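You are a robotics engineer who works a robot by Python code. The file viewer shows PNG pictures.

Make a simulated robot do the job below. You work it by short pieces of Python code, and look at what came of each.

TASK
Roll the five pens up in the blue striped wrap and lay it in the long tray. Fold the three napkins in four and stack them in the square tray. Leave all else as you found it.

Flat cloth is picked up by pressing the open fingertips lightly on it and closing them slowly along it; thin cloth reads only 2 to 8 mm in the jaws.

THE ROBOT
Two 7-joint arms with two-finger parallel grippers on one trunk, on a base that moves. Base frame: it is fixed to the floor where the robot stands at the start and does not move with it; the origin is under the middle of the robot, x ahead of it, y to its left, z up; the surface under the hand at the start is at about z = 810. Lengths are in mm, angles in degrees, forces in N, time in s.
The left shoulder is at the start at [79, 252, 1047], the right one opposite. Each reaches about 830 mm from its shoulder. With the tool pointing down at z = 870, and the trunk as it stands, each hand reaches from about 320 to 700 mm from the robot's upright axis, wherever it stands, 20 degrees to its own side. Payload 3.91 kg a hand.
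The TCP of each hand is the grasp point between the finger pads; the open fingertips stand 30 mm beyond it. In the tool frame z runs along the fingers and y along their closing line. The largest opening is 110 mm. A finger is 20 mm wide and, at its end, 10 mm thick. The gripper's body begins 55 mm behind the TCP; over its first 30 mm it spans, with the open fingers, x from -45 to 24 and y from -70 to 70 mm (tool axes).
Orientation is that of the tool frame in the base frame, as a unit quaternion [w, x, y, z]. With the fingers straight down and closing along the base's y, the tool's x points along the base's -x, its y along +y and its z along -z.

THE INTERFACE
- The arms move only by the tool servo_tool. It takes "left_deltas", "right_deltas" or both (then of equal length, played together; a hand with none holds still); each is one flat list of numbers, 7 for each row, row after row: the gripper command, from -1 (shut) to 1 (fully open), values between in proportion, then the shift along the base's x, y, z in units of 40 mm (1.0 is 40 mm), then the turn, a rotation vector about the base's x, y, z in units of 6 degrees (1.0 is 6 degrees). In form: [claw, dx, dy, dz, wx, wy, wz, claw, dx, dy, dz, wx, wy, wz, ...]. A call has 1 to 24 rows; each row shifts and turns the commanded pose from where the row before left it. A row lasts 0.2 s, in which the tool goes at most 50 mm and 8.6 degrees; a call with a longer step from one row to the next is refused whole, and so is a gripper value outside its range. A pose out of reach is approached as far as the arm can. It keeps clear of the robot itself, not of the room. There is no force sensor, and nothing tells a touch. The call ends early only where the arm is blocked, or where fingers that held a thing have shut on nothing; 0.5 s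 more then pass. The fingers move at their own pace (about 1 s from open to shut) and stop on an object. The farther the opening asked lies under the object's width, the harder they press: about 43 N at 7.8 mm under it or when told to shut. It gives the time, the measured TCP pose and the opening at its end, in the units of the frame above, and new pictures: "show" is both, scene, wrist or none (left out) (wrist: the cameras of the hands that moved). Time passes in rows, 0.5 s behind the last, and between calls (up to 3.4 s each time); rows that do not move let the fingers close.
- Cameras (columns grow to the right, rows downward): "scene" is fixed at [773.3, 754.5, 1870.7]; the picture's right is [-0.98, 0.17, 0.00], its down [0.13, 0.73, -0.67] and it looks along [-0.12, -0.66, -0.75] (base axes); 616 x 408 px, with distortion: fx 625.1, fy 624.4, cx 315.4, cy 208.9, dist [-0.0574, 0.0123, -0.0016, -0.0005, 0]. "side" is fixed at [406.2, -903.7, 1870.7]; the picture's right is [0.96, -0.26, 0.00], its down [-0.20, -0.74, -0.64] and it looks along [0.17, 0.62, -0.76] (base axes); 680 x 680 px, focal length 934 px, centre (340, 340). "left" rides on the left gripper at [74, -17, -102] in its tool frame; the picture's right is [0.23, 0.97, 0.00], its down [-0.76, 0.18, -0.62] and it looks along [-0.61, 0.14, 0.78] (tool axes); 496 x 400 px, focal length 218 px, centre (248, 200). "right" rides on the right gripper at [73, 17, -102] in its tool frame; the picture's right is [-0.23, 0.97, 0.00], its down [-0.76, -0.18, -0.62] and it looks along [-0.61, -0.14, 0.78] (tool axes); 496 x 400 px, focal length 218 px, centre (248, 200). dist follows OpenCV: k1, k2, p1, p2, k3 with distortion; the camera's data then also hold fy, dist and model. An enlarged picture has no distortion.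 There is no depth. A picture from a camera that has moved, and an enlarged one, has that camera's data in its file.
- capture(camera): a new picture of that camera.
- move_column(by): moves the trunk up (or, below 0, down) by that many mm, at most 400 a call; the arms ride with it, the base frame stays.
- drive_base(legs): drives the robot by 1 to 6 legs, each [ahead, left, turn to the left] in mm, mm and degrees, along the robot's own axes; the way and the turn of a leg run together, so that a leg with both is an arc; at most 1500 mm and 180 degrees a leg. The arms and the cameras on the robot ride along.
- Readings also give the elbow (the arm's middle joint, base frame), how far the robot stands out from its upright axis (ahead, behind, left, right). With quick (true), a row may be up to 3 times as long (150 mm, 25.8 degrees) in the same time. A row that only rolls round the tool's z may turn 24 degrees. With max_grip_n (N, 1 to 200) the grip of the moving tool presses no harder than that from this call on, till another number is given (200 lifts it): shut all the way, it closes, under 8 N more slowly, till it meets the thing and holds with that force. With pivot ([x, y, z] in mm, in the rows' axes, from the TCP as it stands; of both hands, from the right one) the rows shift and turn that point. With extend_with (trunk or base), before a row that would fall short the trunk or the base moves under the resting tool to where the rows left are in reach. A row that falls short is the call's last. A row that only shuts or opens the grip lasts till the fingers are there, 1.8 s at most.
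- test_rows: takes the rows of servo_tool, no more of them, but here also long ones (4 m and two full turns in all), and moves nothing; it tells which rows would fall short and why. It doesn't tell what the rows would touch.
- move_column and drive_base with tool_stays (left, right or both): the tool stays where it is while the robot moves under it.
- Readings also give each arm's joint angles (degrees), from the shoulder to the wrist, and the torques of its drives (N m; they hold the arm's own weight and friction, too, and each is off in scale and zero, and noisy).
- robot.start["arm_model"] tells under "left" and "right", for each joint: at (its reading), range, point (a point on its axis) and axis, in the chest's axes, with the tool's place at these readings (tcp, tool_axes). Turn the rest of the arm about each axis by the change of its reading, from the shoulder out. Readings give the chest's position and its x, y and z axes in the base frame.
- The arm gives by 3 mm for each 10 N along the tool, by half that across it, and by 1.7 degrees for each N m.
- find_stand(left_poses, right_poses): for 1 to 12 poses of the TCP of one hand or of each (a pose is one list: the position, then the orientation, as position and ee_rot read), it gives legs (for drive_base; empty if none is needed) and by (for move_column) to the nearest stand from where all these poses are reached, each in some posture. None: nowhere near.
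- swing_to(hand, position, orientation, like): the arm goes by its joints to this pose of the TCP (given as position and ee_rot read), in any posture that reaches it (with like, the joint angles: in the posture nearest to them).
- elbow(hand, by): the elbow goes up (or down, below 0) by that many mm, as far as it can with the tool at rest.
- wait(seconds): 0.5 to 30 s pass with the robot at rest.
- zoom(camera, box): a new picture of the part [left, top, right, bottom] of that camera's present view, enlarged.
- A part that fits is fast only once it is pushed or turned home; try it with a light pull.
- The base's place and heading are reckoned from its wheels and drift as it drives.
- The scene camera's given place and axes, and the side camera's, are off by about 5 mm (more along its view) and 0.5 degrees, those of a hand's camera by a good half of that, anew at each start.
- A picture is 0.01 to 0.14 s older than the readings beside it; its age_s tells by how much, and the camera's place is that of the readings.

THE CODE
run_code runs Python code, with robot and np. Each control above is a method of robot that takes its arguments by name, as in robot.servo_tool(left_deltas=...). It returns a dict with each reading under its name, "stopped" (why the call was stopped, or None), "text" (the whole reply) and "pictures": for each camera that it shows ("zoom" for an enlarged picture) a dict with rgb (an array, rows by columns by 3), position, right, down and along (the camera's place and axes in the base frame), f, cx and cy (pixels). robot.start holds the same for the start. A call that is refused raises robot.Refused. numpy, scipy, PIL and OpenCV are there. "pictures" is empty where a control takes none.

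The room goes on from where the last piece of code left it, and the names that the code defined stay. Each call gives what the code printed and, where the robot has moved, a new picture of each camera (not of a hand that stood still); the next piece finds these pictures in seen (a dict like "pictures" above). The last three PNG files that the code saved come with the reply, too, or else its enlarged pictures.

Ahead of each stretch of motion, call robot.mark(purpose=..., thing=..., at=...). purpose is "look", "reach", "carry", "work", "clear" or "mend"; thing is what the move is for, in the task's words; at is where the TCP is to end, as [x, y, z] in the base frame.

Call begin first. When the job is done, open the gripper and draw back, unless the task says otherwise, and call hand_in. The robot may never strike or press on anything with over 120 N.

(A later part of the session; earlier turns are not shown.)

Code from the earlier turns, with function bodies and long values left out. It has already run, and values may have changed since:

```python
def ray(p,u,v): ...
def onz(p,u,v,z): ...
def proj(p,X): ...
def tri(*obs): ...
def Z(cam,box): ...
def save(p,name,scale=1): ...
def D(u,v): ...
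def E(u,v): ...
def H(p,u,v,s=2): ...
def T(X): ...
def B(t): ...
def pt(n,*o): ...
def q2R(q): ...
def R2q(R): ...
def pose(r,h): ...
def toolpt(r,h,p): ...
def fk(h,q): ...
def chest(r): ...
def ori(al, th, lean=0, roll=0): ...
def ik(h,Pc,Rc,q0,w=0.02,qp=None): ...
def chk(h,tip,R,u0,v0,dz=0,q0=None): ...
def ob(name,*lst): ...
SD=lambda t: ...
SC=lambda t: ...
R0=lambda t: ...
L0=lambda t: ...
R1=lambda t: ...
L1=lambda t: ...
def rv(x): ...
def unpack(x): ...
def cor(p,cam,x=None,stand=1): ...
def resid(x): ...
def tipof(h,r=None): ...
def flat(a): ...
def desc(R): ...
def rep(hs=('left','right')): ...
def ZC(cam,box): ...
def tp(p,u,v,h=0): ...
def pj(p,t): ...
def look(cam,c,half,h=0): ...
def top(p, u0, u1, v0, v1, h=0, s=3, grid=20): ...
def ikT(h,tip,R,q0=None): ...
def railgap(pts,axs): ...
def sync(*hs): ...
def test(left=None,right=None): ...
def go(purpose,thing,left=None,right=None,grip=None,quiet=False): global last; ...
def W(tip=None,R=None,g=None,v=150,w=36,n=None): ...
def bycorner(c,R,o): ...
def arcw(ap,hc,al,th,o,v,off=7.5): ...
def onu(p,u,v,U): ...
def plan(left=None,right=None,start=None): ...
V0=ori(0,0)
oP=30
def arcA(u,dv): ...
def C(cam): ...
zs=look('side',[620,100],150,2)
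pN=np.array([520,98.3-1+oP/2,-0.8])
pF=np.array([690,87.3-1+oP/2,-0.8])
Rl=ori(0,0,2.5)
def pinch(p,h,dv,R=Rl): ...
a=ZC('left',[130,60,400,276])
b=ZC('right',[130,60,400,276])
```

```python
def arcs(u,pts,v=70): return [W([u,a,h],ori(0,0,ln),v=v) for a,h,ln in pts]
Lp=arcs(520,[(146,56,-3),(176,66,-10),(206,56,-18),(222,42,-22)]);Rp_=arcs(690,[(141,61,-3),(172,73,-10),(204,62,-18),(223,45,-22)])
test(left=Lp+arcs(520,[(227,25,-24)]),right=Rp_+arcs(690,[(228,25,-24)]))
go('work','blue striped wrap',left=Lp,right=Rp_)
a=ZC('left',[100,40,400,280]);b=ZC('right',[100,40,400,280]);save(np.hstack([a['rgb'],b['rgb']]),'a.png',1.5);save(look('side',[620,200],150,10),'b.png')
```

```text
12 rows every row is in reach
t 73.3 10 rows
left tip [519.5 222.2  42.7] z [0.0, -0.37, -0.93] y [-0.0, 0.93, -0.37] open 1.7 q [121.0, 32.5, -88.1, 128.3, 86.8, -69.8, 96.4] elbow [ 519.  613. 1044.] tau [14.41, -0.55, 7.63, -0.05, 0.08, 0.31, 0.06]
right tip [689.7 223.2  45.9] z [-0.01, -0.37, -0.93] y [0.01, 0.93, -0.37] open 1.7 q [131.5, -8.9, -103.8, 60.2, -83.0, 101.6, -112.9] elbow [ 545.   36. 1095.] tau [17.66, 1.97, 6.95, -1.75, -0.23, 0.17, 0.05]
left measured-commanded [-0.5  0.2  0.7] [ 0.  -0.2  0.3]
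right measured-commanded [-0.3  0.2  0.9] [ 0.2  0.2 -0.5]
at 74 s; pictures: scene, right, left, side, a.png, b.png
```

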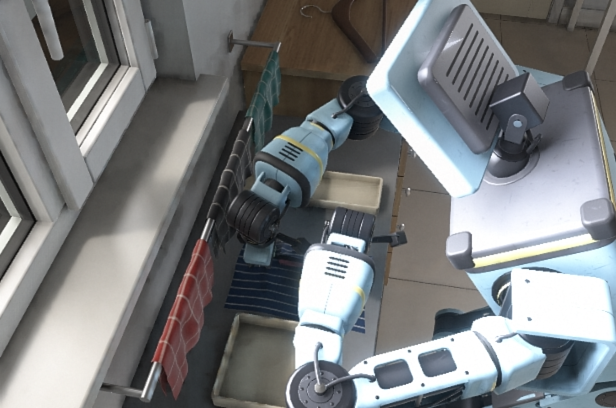

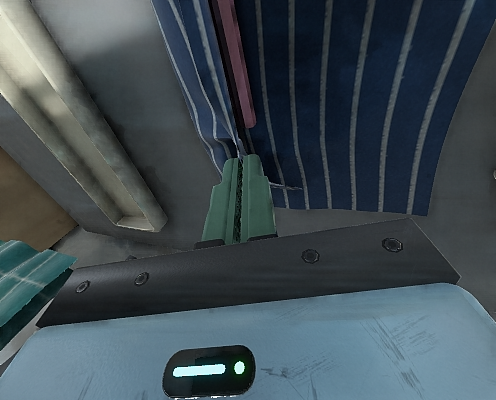

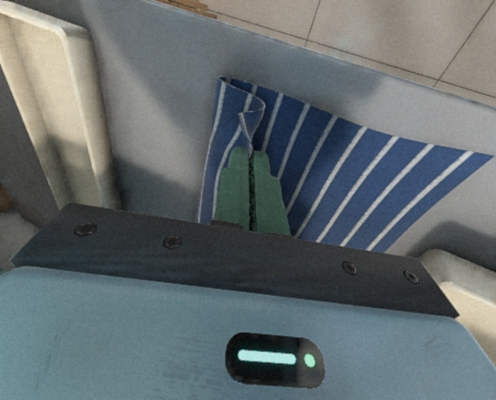

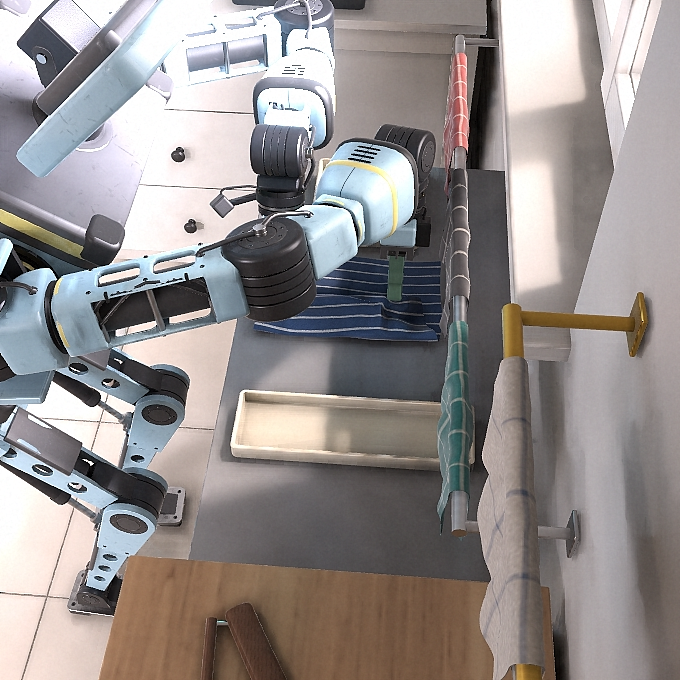

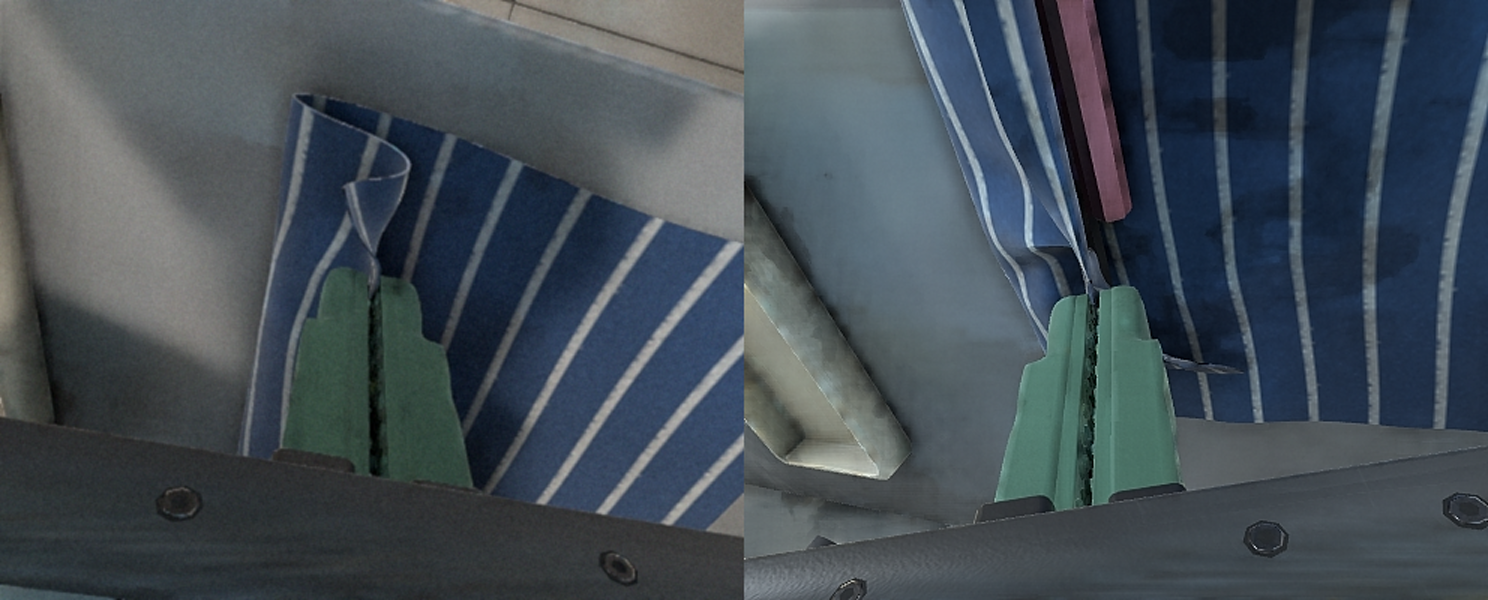

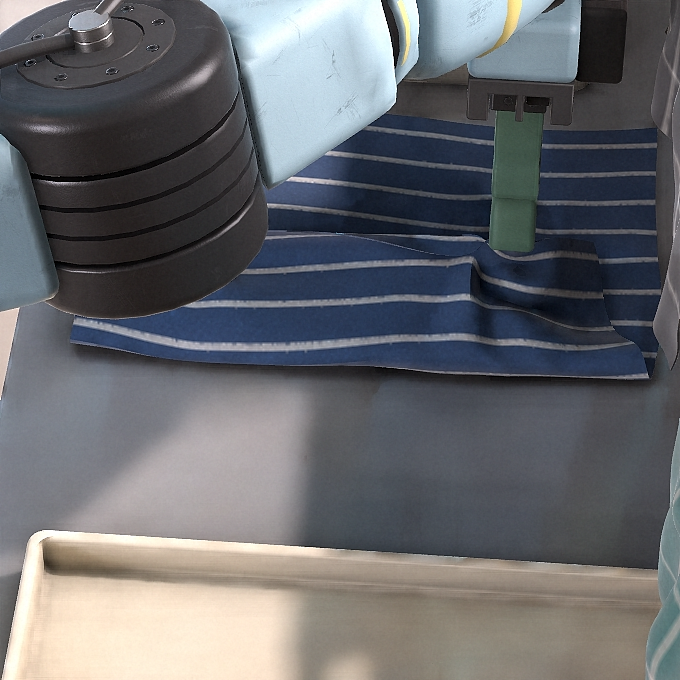

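```python
Lp=arcs(520,[(233,28,-25),(236,15,-26)],v=50);Rp_=arcs(690,[(233,29,-24),(235,15,-24)],v=50)
test(left=Lp,right=Rp_)
go('work','blue striped wrap',left=Lp,right=Rp_)
a=ZC('left',[100,40,400,280]);b=ZC('right',[100,40,400,280]);save(np.hstack([a['rgb'],b['rgb']]),'a.png',1.5);save(look('side',[620,200],150,10),'b.png')
```

```text
4 rows every row is in reach
t 74.8 4 rows
left tip [519.3 236.   14.5] z [0.0, -0.44, -0.9] y [-0.0, 0.9, -0.44] open 1.7 q [116.6, 37.9, -89.0, 130.6, 82.8, -65.1, 93.1] elbow [ 503.  641. 1016.] tau [13.84, 1.07, 7.94, 0.91, 0.14, 0.43, -0.03]
right tip [689.3 235.   15.2] z [-0.01, -0.41, -0.91] y [0.0, 0.91, -0.41] open 1.7 q [128.2, -12.9, -104.4, 54.8, -86.1, 102.5, -113.8] elbow [ 542.   59. 1068.] tau [17.42, 1.21, 6.3, -1.38, -0.13, 0.23, 0.03]
left measured-commanded [-0.7  0.  -0.5] [-0.1 -0.1  0.2]
right measured-commanded [-0.7  0.   0.2] [-0.   0.4 -0.5]
at 75 s; pictures: scene, right, left, side, a.png, b.png
```

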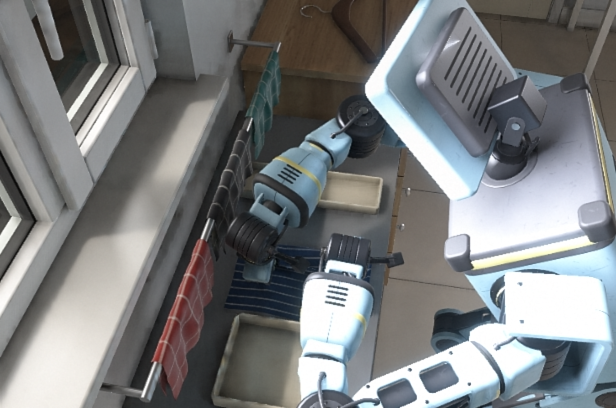

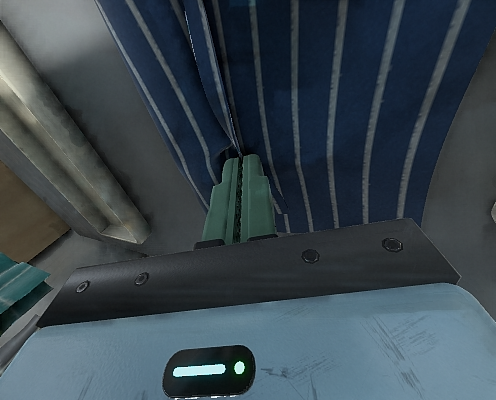

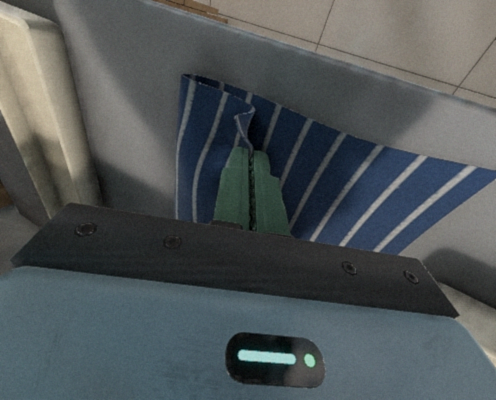

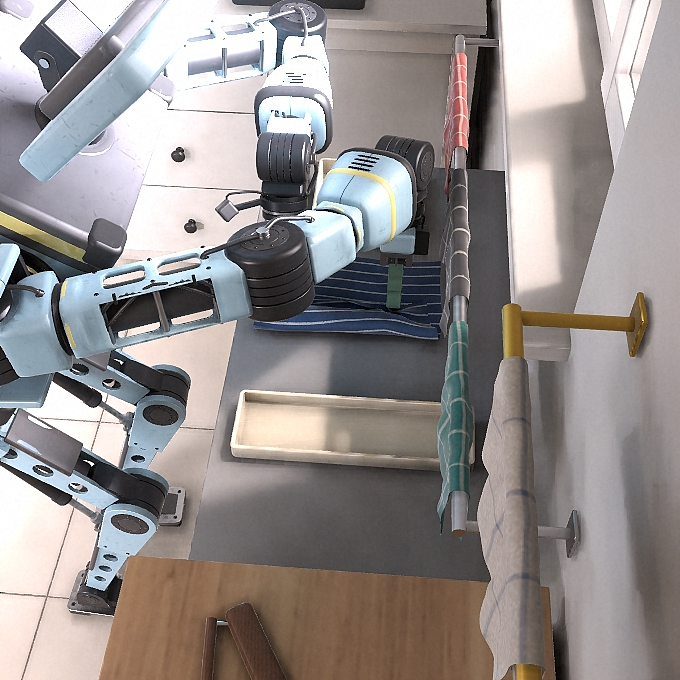

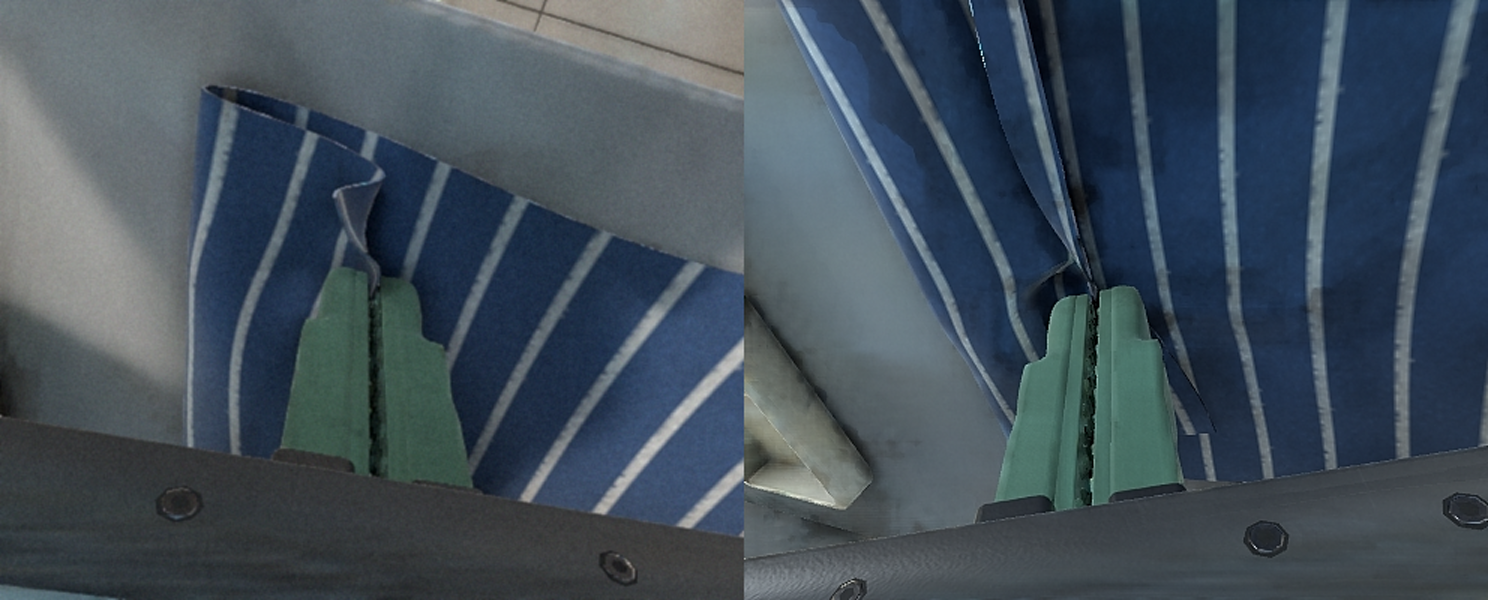

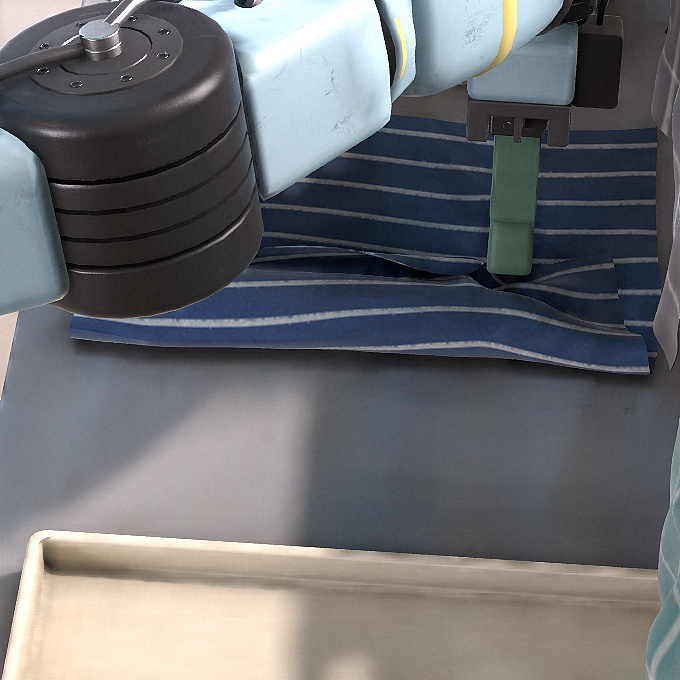

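```python
def rel(u,v0,ln): return [W([u,v0+10,19],ori(0,0,ln),22,v=40,n=2),W([u,v0+30,15],ori(0,0,ln+10),26,v=60),W([u,v0+62,42],ori(0,0,-5),30,v=90)]
Lp=rel(520,236,-22);Rp_=rel(690,235,-20)
test(left=Lp,right=Rp_)
go('clear','blue striped wrap',left=Lp,right=Rp_)
a=C('left');b=C('right');save(np.hstack([top(p,450,780,140,380,h=6,s=2.4) for p in(a,b,look('side',[620,240],160,10))]),'b.png')
```

```text
7 rows every row is in reach
t 76.7 7 rows
left tip [519.6 298.4  41.4] z [0.0, -0.09, -1.0] y [-0.0, 1.0, -0.09] open 30.4 q [127.4, 35.1, -90.9, 129.4, 93.3, -83.8, 94.4] elbow [ 512.  627. 1070.] tau [13.73, -0.62, 7.49, -0.82, -0.04, 0.02, -0.07]
right tip [689.5 297.   42.8] z [-0.01, -0.08, -1.0] y [0.0, 1.0, -0.08] open 30.2 q [128.4, -10.2, -95.2, 57.3, -83.6, 92.4, -112.5] elbow [ 545.   44. 1077.] tau [17.92, 0.51, 7.32, -1.3, 0.06, 0.16, -0.03]
left measured-commanded [-0.4  0.4 -0.6] [-0.2 -0.1  0.2]
right measured-commanded [-0.5  0.   0.8] [ 0.1  0.5 -0.3]
at 77 s; pictures: scene, right, left, side, b.png
```

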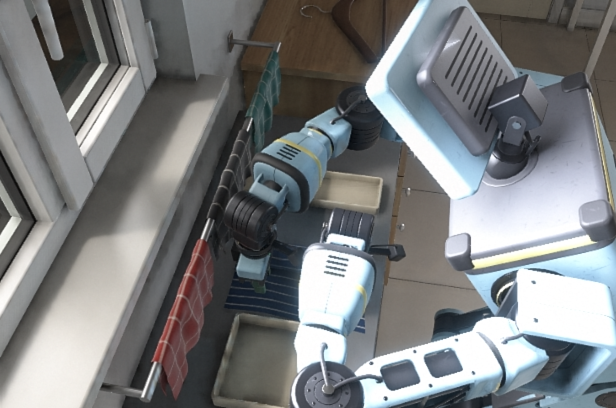

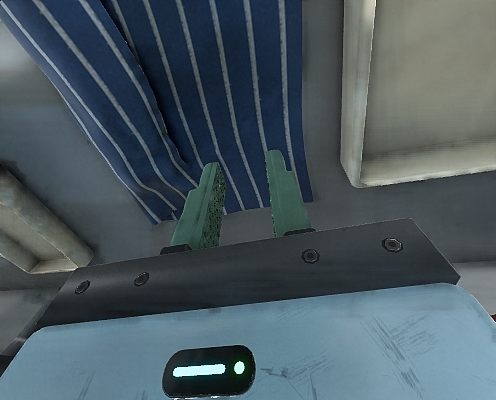

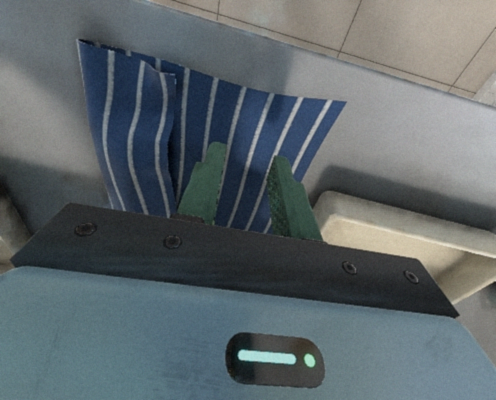

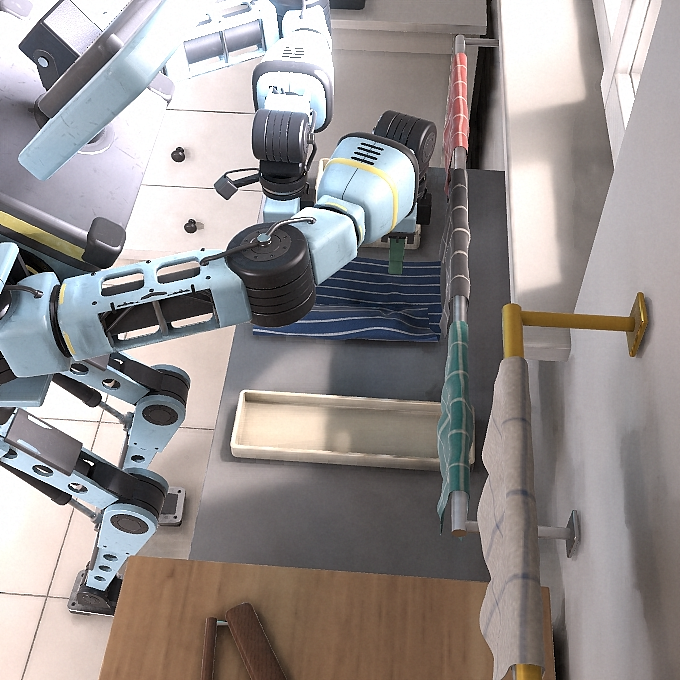

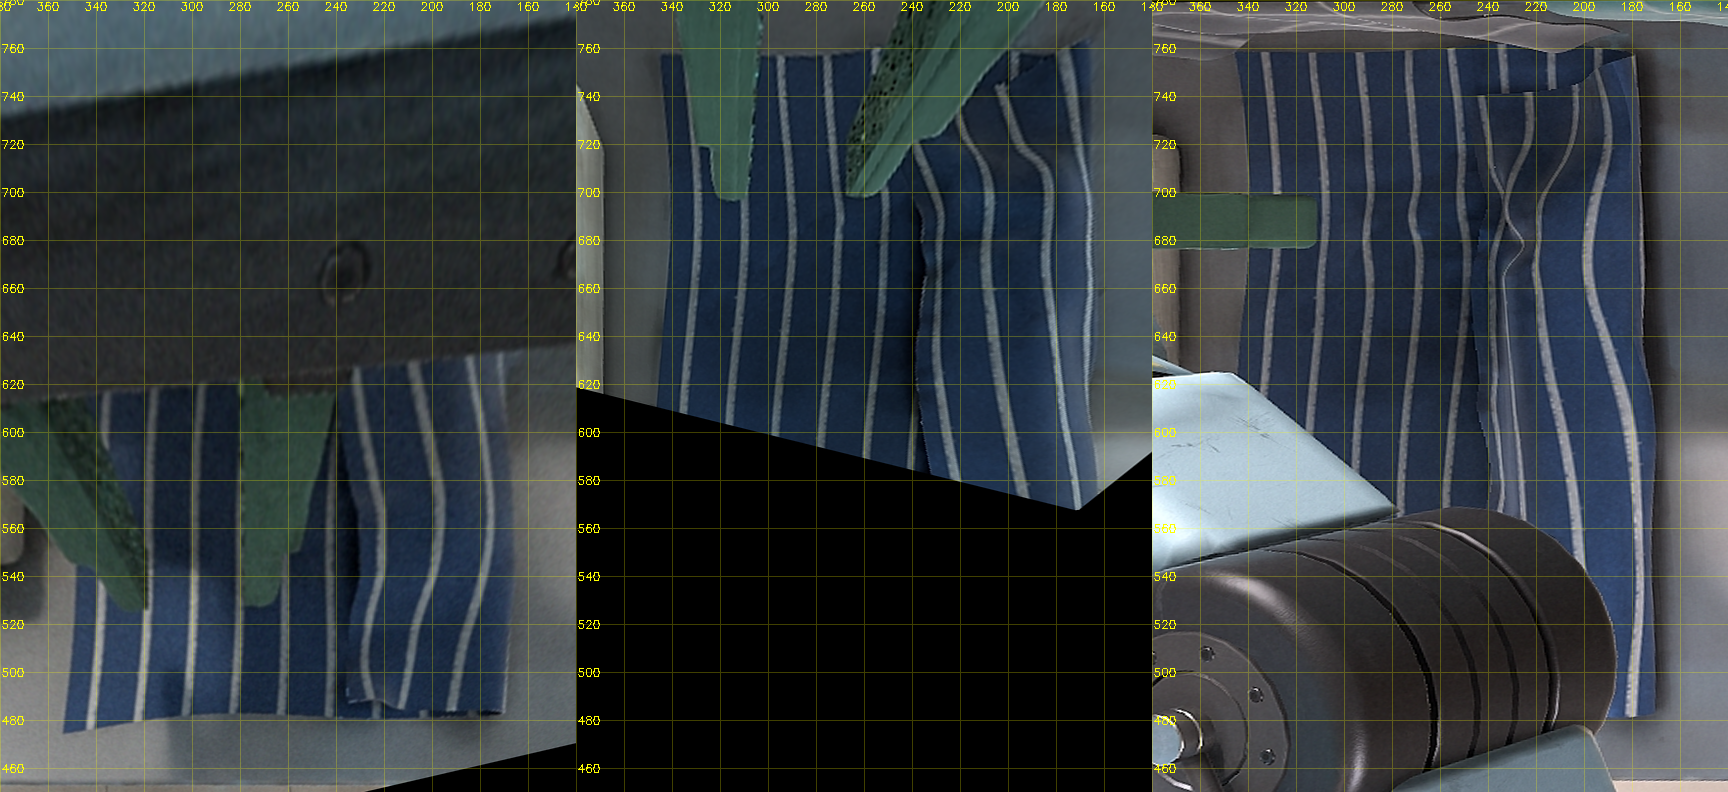

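```python
Rp_=[W([640,235,52],V0,70,v=130),W([617,204,38],V0,88,v=100)]
Lp=[W([520,325,40],V0,30),W([520,336,26],V0,30)]
test(left=Lp,right=Rp_+[W([617,204,5.5])])
go('reach','blue striped wrap',left=Lp,right=Rp_)
b=C('right');zs=look('side',[620,240],160,10);save(np.hstack([top(p,450,780,140,380,h=h,s=2.4) for p,h in((b,8),(zs,8))]),'b.png');save(ZC('right',[110,0,400,232]),'a.png',2)
```

```text
Traceback (most recent call last):
  File "code54", line 4, in <module>
    test(left=Lp,right=Rp_+[W([617,204,5.5])])
    ~~~~^^^^^^^^^^^^^^^^^^^^^^^^^^^^^^^^^^^^^^
  File "code33", line 6, in test
    o,tr=plan(left,right,CMD);n=len(next(iter(o.values())))
         ~~~~^^^^^^^^^^^^^^^^
  File "code45", line 4, in plan
    o,tr=_plan(left,right,start)
         ~~~~~^^^^^^^^^^^^^^^^^^
  File "code15", line 30, in plan
    k=K[h];sl=Slerp(tt,Rot.from_matrix([x[1] for x in k]));Rs=sl(np.clip(ts,0,tt[-1])).as_matrix()
              ~~~~~^^^^^^^^^^^^^^^^^^^^^^^^^^^^^^^^^^^^^^^
ValueError: Expected number of rotations to be equal to number of timestamps given, got 4 rotations and 3 timestamps.
at 77 s; pictures: none, as the robot has not moved
```

```python
test(left=Lp+[W()],right=Rp_+[W([617,204,5.5])])
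go('reach','blue striped wrap',left=Lp,right=Rp_)
b=C('right');zs=look('side',[620,240],160,10);save(np.hstack([top(p,450,780,140,380,h=h,s=2.4) for p,h in((b,8),(zs,8))]),'b.png');save(ZC('right',[110,0,400,232]),'a.png',2)
```

```text
7 rows every row is in reach
t 78.3 6 rows
left tip [518.5 335.9  26.2] z [0.0, -0.0, -1.0] y [-0.0, 1.0, -0.0] open 30.4 q [126.9, 38.7, -93.4, 131.2, 91.6, -87.1, 92.5] elbow [ 501.  645. 1066.] tau [13.41, -0.85, 7.34, -0.41, -0.07, 0.03, 0.01]
right tip [616.6 204.   38.5] z [-0.01, 0.0, -1.0] y [0.0, 1.0, 0.0] open 87.9 q [128.3, 14.4, -93.4, 97.8, -84.8, 87.2, -96.5] elbow [ 552.  -97. 1077.] tau [15.82, -0.25, 8.69, -0.88, 0.15, 0.07, -0.06]
left measured-commanded [-1.5 -0.1  0.2] [-0.2 -0.   0.1]
right measured-commanded [-0.4 -0.   0.5] [ 0.2  0.4 -0.3]
at 78 s; pictures: scene, right, left, side, b.png, a.png
```

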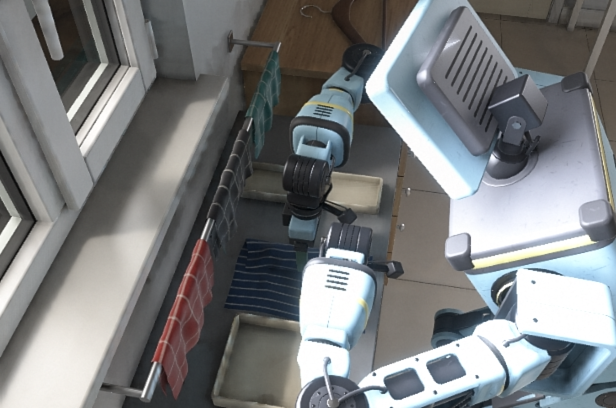

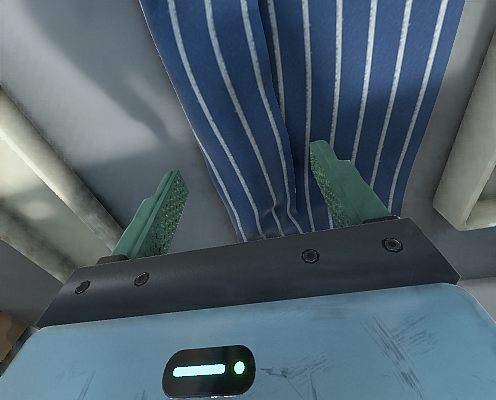

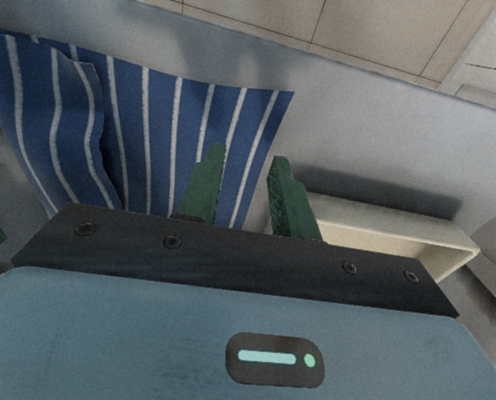

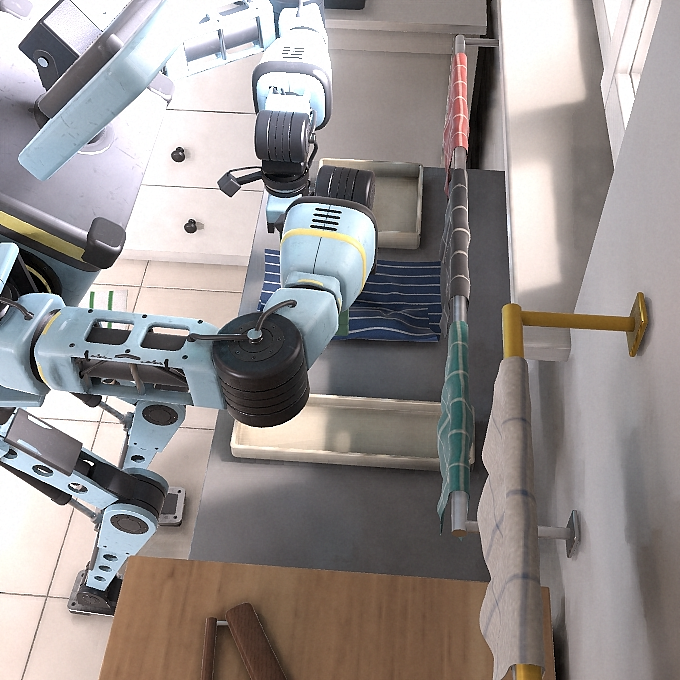

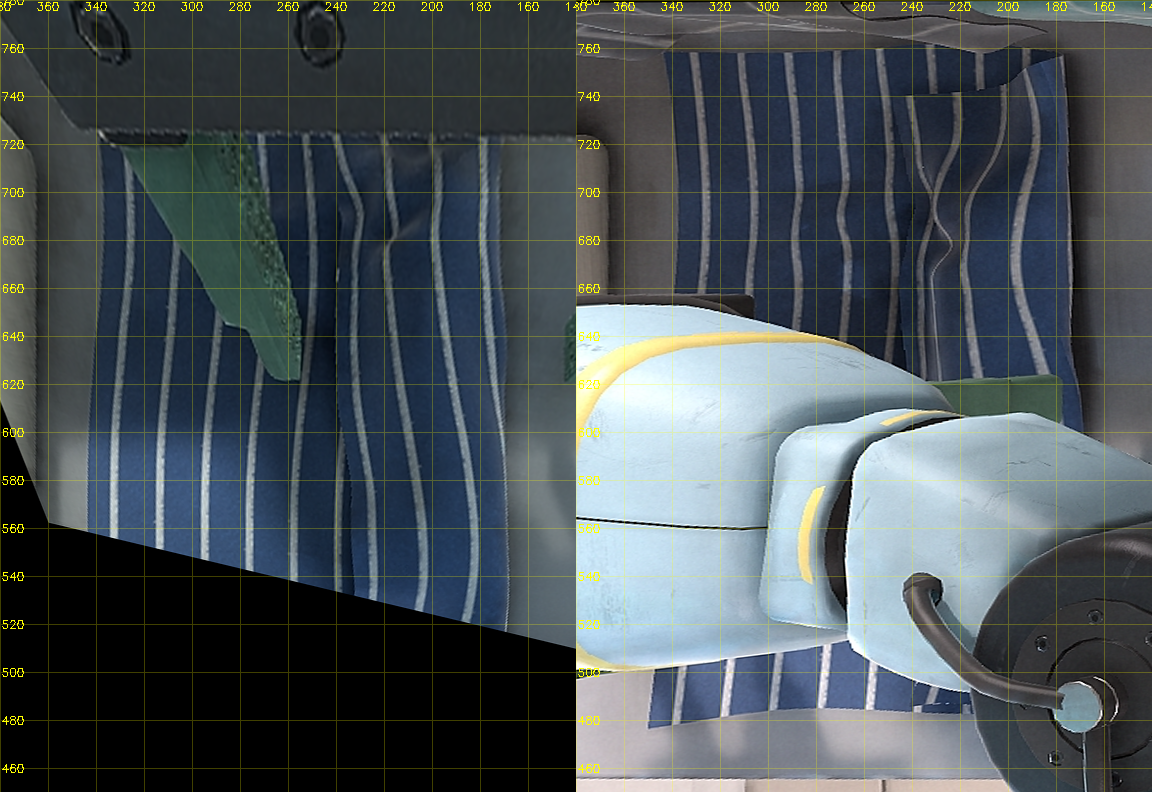

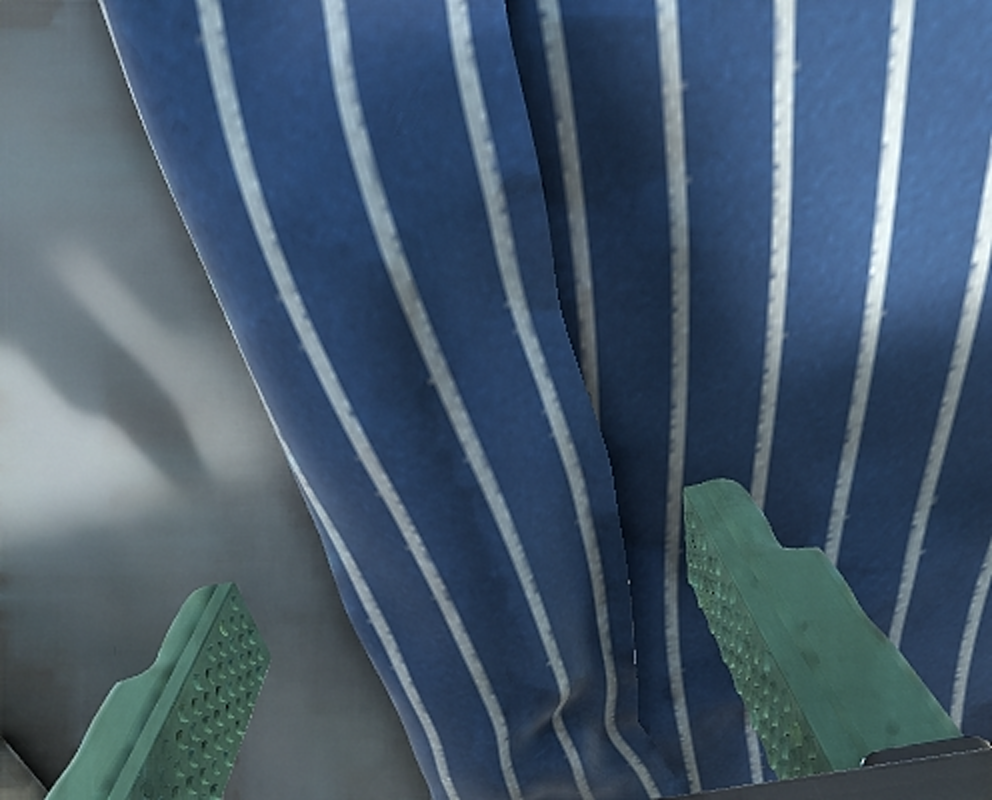

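```python
go('work','blue striped wrap',right=[W([617,199.5,28],V0,68,v=50,n=2),W([617,199.5,6],V0,68,v=35),W([617,192.5,5.5],V0,42,n=7),W(n=1)],grip=30)
save(ZC('right',[110,0,400,232]),'a.png',2);save(look('side',[620,220],150,10),'b.png')
```

```text
t 82.5 14 rows
right tip [616.9 193.3   7.4] z [-0.01, 0.01, -1.0] y [0.0, 1.0, 0.01] open 42.9 q [125.3, 16.3, -95.3, 99.5, -88.1, 84.6, -96.8] elbow [ 552. -109. 1059.] tau [15.4, 0.79, 7.57, 0.0, 0.02, 0.24, 0.04]
right measured-commanded [-0.1  0.8  1.9] [ 0.5  0.3 -0.3]
at 84 s; pictures: scene, right, side, a.png, b.png
```

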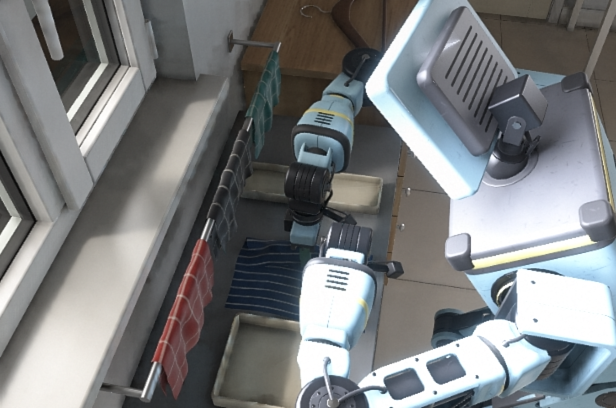

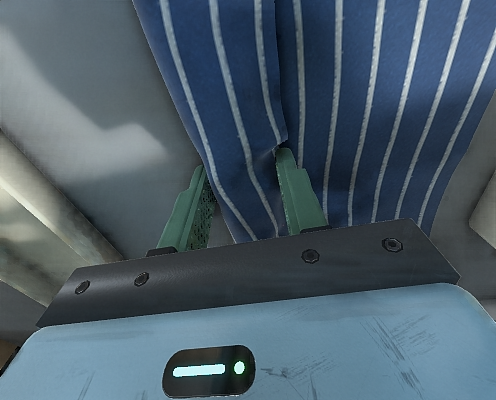

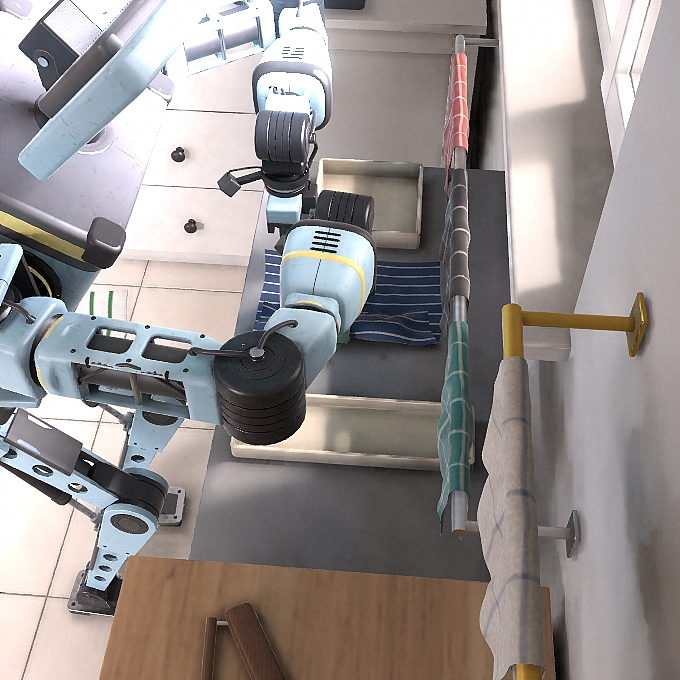

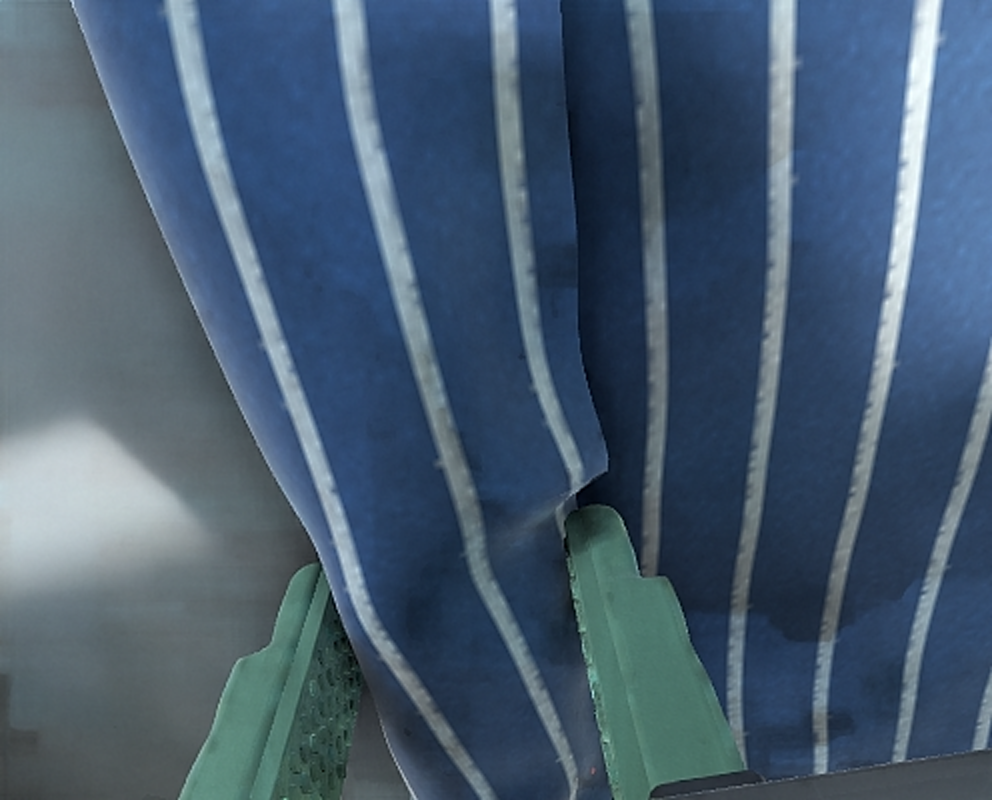

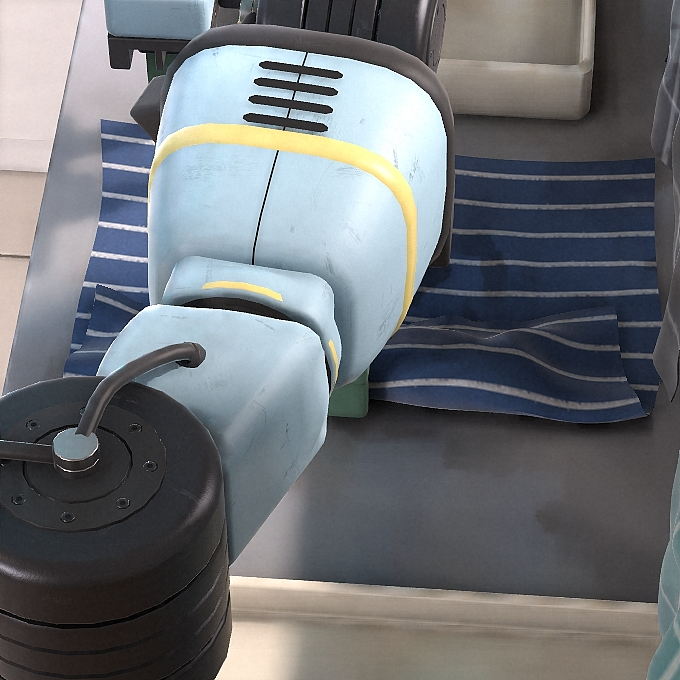

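```python
zs=look('side',[620,240],160,10);save(np.hstack([top(p,450,780,140,380,h=h,s=2.4) for p,h in((C('left'),3),(C('right'),3),(zs,3))]),'b.png')
```

```text
at 88 s; pictures: b.png
```

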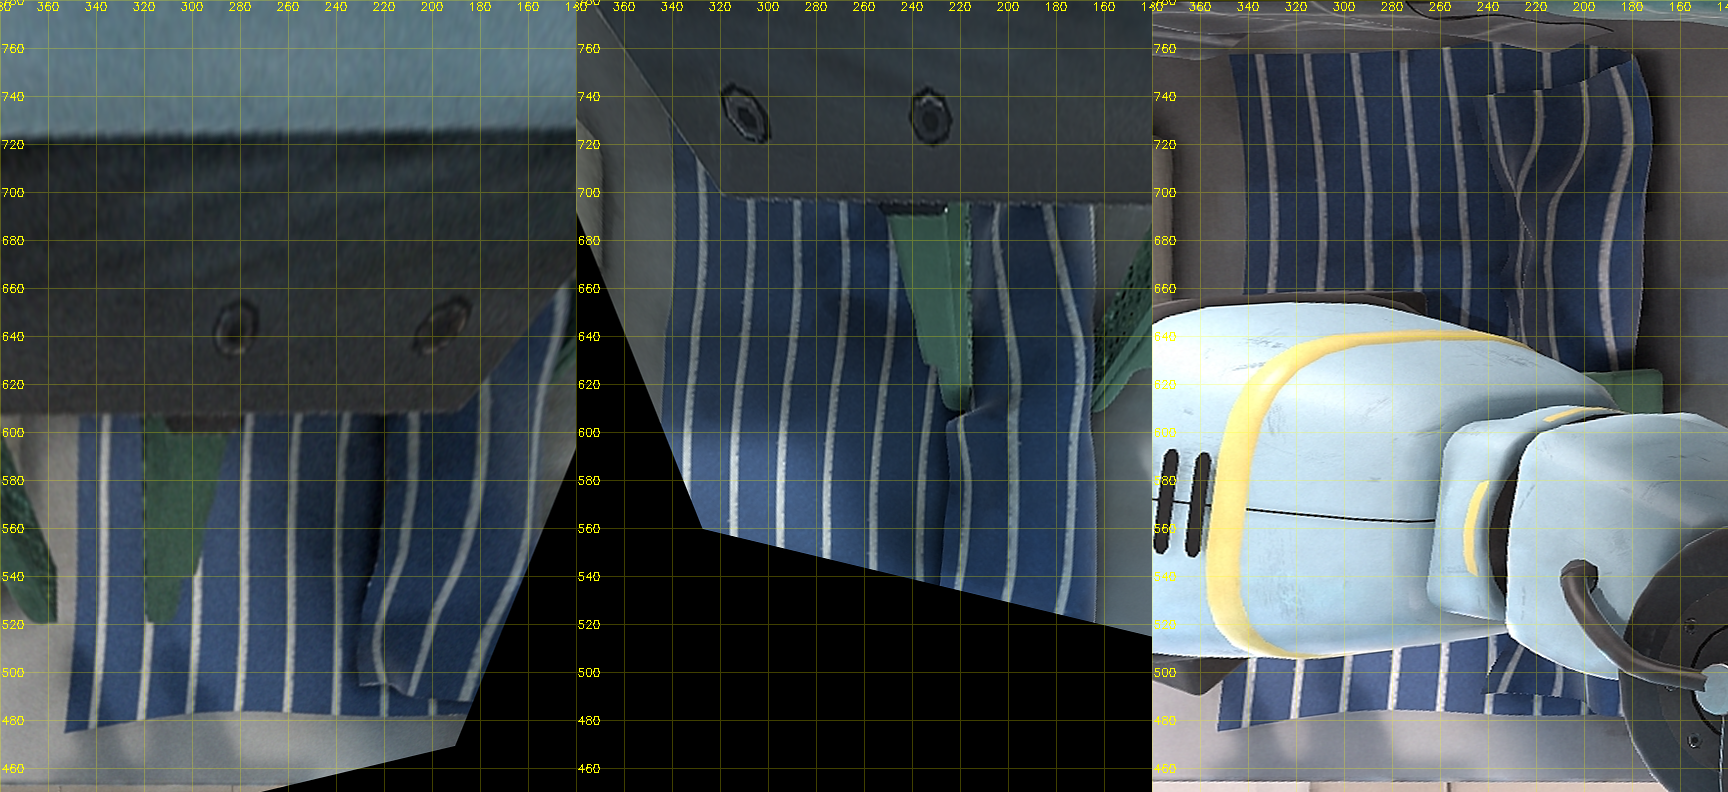

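```python
go('clear','blue striped wrap',right=[W([617,193,8],V0,56,n=2),W([617,193,48],V0,60,v=90)],quiet=True)
Rl=ori(0,0,-2.5)
pF=np.array([690,341+1-15,0]);pN=np.array([520,349+1-15,0])
Rp_=[W([665,270,52],V0,40,v=140),W(pF+[0,0,16],V0,30,v=110)];Lp=[W(),W(pN+[0,0,16],V0,30)]
test(left=Lp,right=Rp_)
go('reach','blue striped wrap',left=Lp,right=Rp_)
zs=look('side',[620,240],160,10);save(np.hstack([top(p,450,780,140,380,h=h,s=2.4) for p,h in((C('left'),2),(C('right'),2),(zs,2))]),'b.png')
```

```text
7 rows every row is in reach
t 91.4 7 rows
left tip [519.4 334.7  15.9] z [0.0, -0.0, -1.0] y [-0.0, 1.0, -0.0] open 30.4 q [126.1, 38.5, -93.9, 131.1, 90.3, -86.8, 92.6] elbow [ 503.  643. 1059.] tau [14.09, -0.29, 7.27, -0.53, -0.02, 0.05, -0.06]
right tip [689.4 326.7  16.7] z [-0.01, -0.0, -1.0] y [0.01, 1.0, -0.0] open 29.9 q [125.2, -12.4, -94.4, 54.5, -85.3, 87.5, -112.8] elbow [ 542.   57. 1056.] tau [17.44, 0.48, 6.89, -0.52, -0.03, -0.07, 0.05]
left measured-commanded [-0.6 -0.3 -0.1] [-0.2 -0.   0.2]
right measured-commanded [-0.6 -0.3  0.7] [-0.1  0.5 -0.4]
at 91 s; pictures: scene, right, left, side, b.png
```

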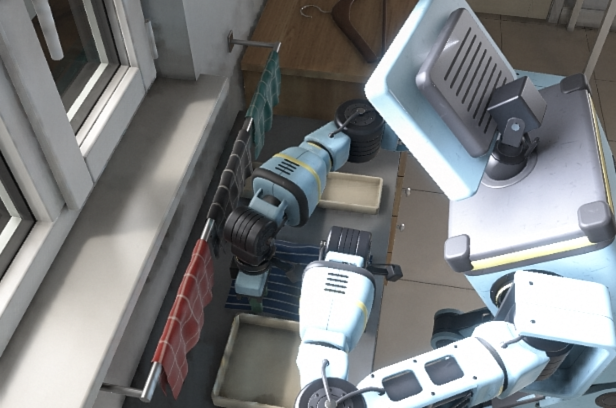

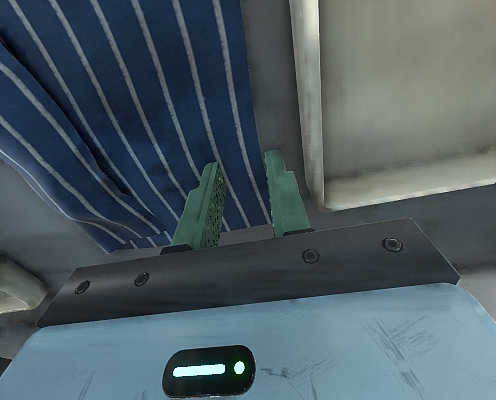

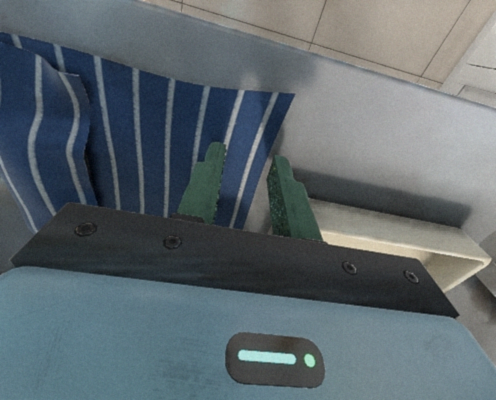

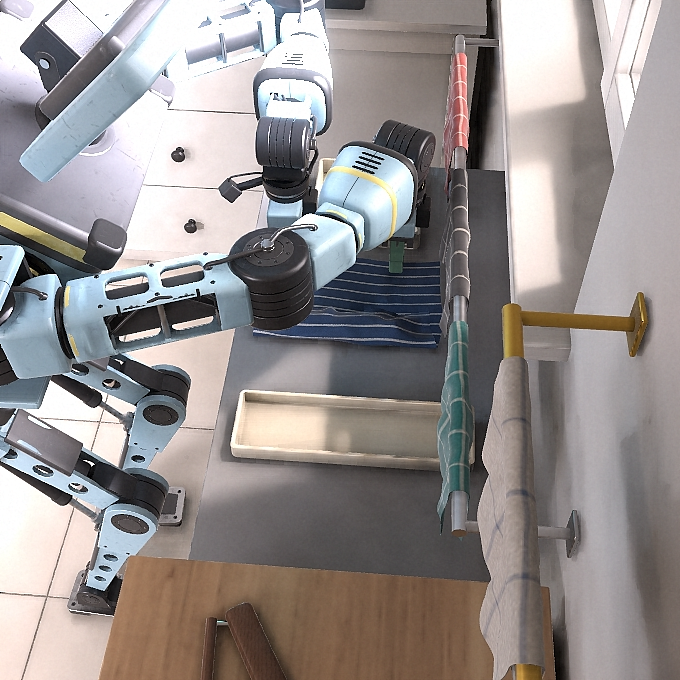

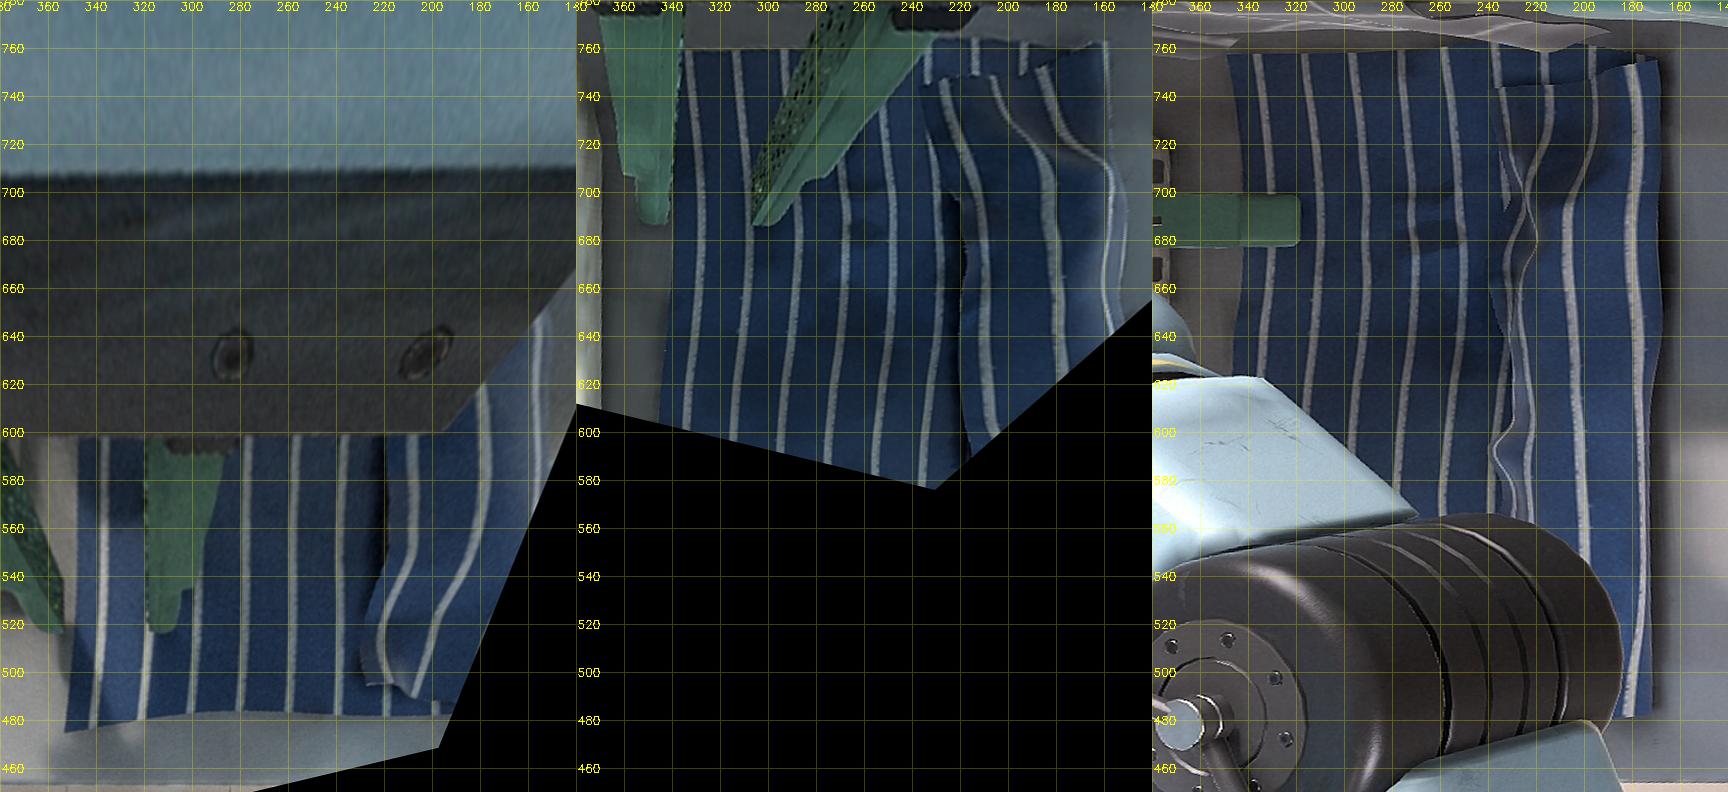

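```python
pF=np.array([690,341+1-15,0]);pN=np.array([520,349.5+1-15,0])
def pinch2(p,h,dv,R): return [W([p[0],p[1],h+6],R,v=50),W([p[0],p[1],h],R,v=20),W(n=0.5),W([p[0],p[1]+dv,h],R,0,n=8),W(n=1)]
go('reach','blue striped wrap',left=pinch2(pN,1.6,-12.5,Rl),right=pinch2(pF,-0.1,-12.5,Rl),grip=25)
a=ZC('left',[150,80,350,240]);b=ZC('right',[150,80,350,240]);save(np.hstack([a['rgb'],b['rgb']]),'a.png',1.5)
```

```text
t 94.7 13 rows
left tip [519.7 323.3   4.9] z [-0.0, -0.04, -1.0] y [0.0, 1.0, -0.04] open 0.0 q [125.3, 37.8, -94.8, 130.6, 88.7, -83.8, 92.8] elbow [ 505.  640. 1052.] tau [11.24, -0.74, 5.43, -0.17, -0.18, 0.49, -0.03]
right tip [688.8 315.5   2.7] z [-0.0, -0.04, -1.0] y [0.0, 1.0, -0.04] open 2.0 q [122.0, -11.6, -91.2, 55.7, -91.1, 90.7, -112.5] elbow [ 544.   52. 1037.] tau [14.9, 0.16, 5.2, -0.2, 0.05, 0.2, 0.01]
left measured-commanded [-0.3  0.3  3.3] [ 0.2  0.  -0.1]
right measured-commanded [-1.2  1.   2.8] [ 0.1  0.2 -0.2]
at 95 s; pictures: scene, right, left, side, a.png
```

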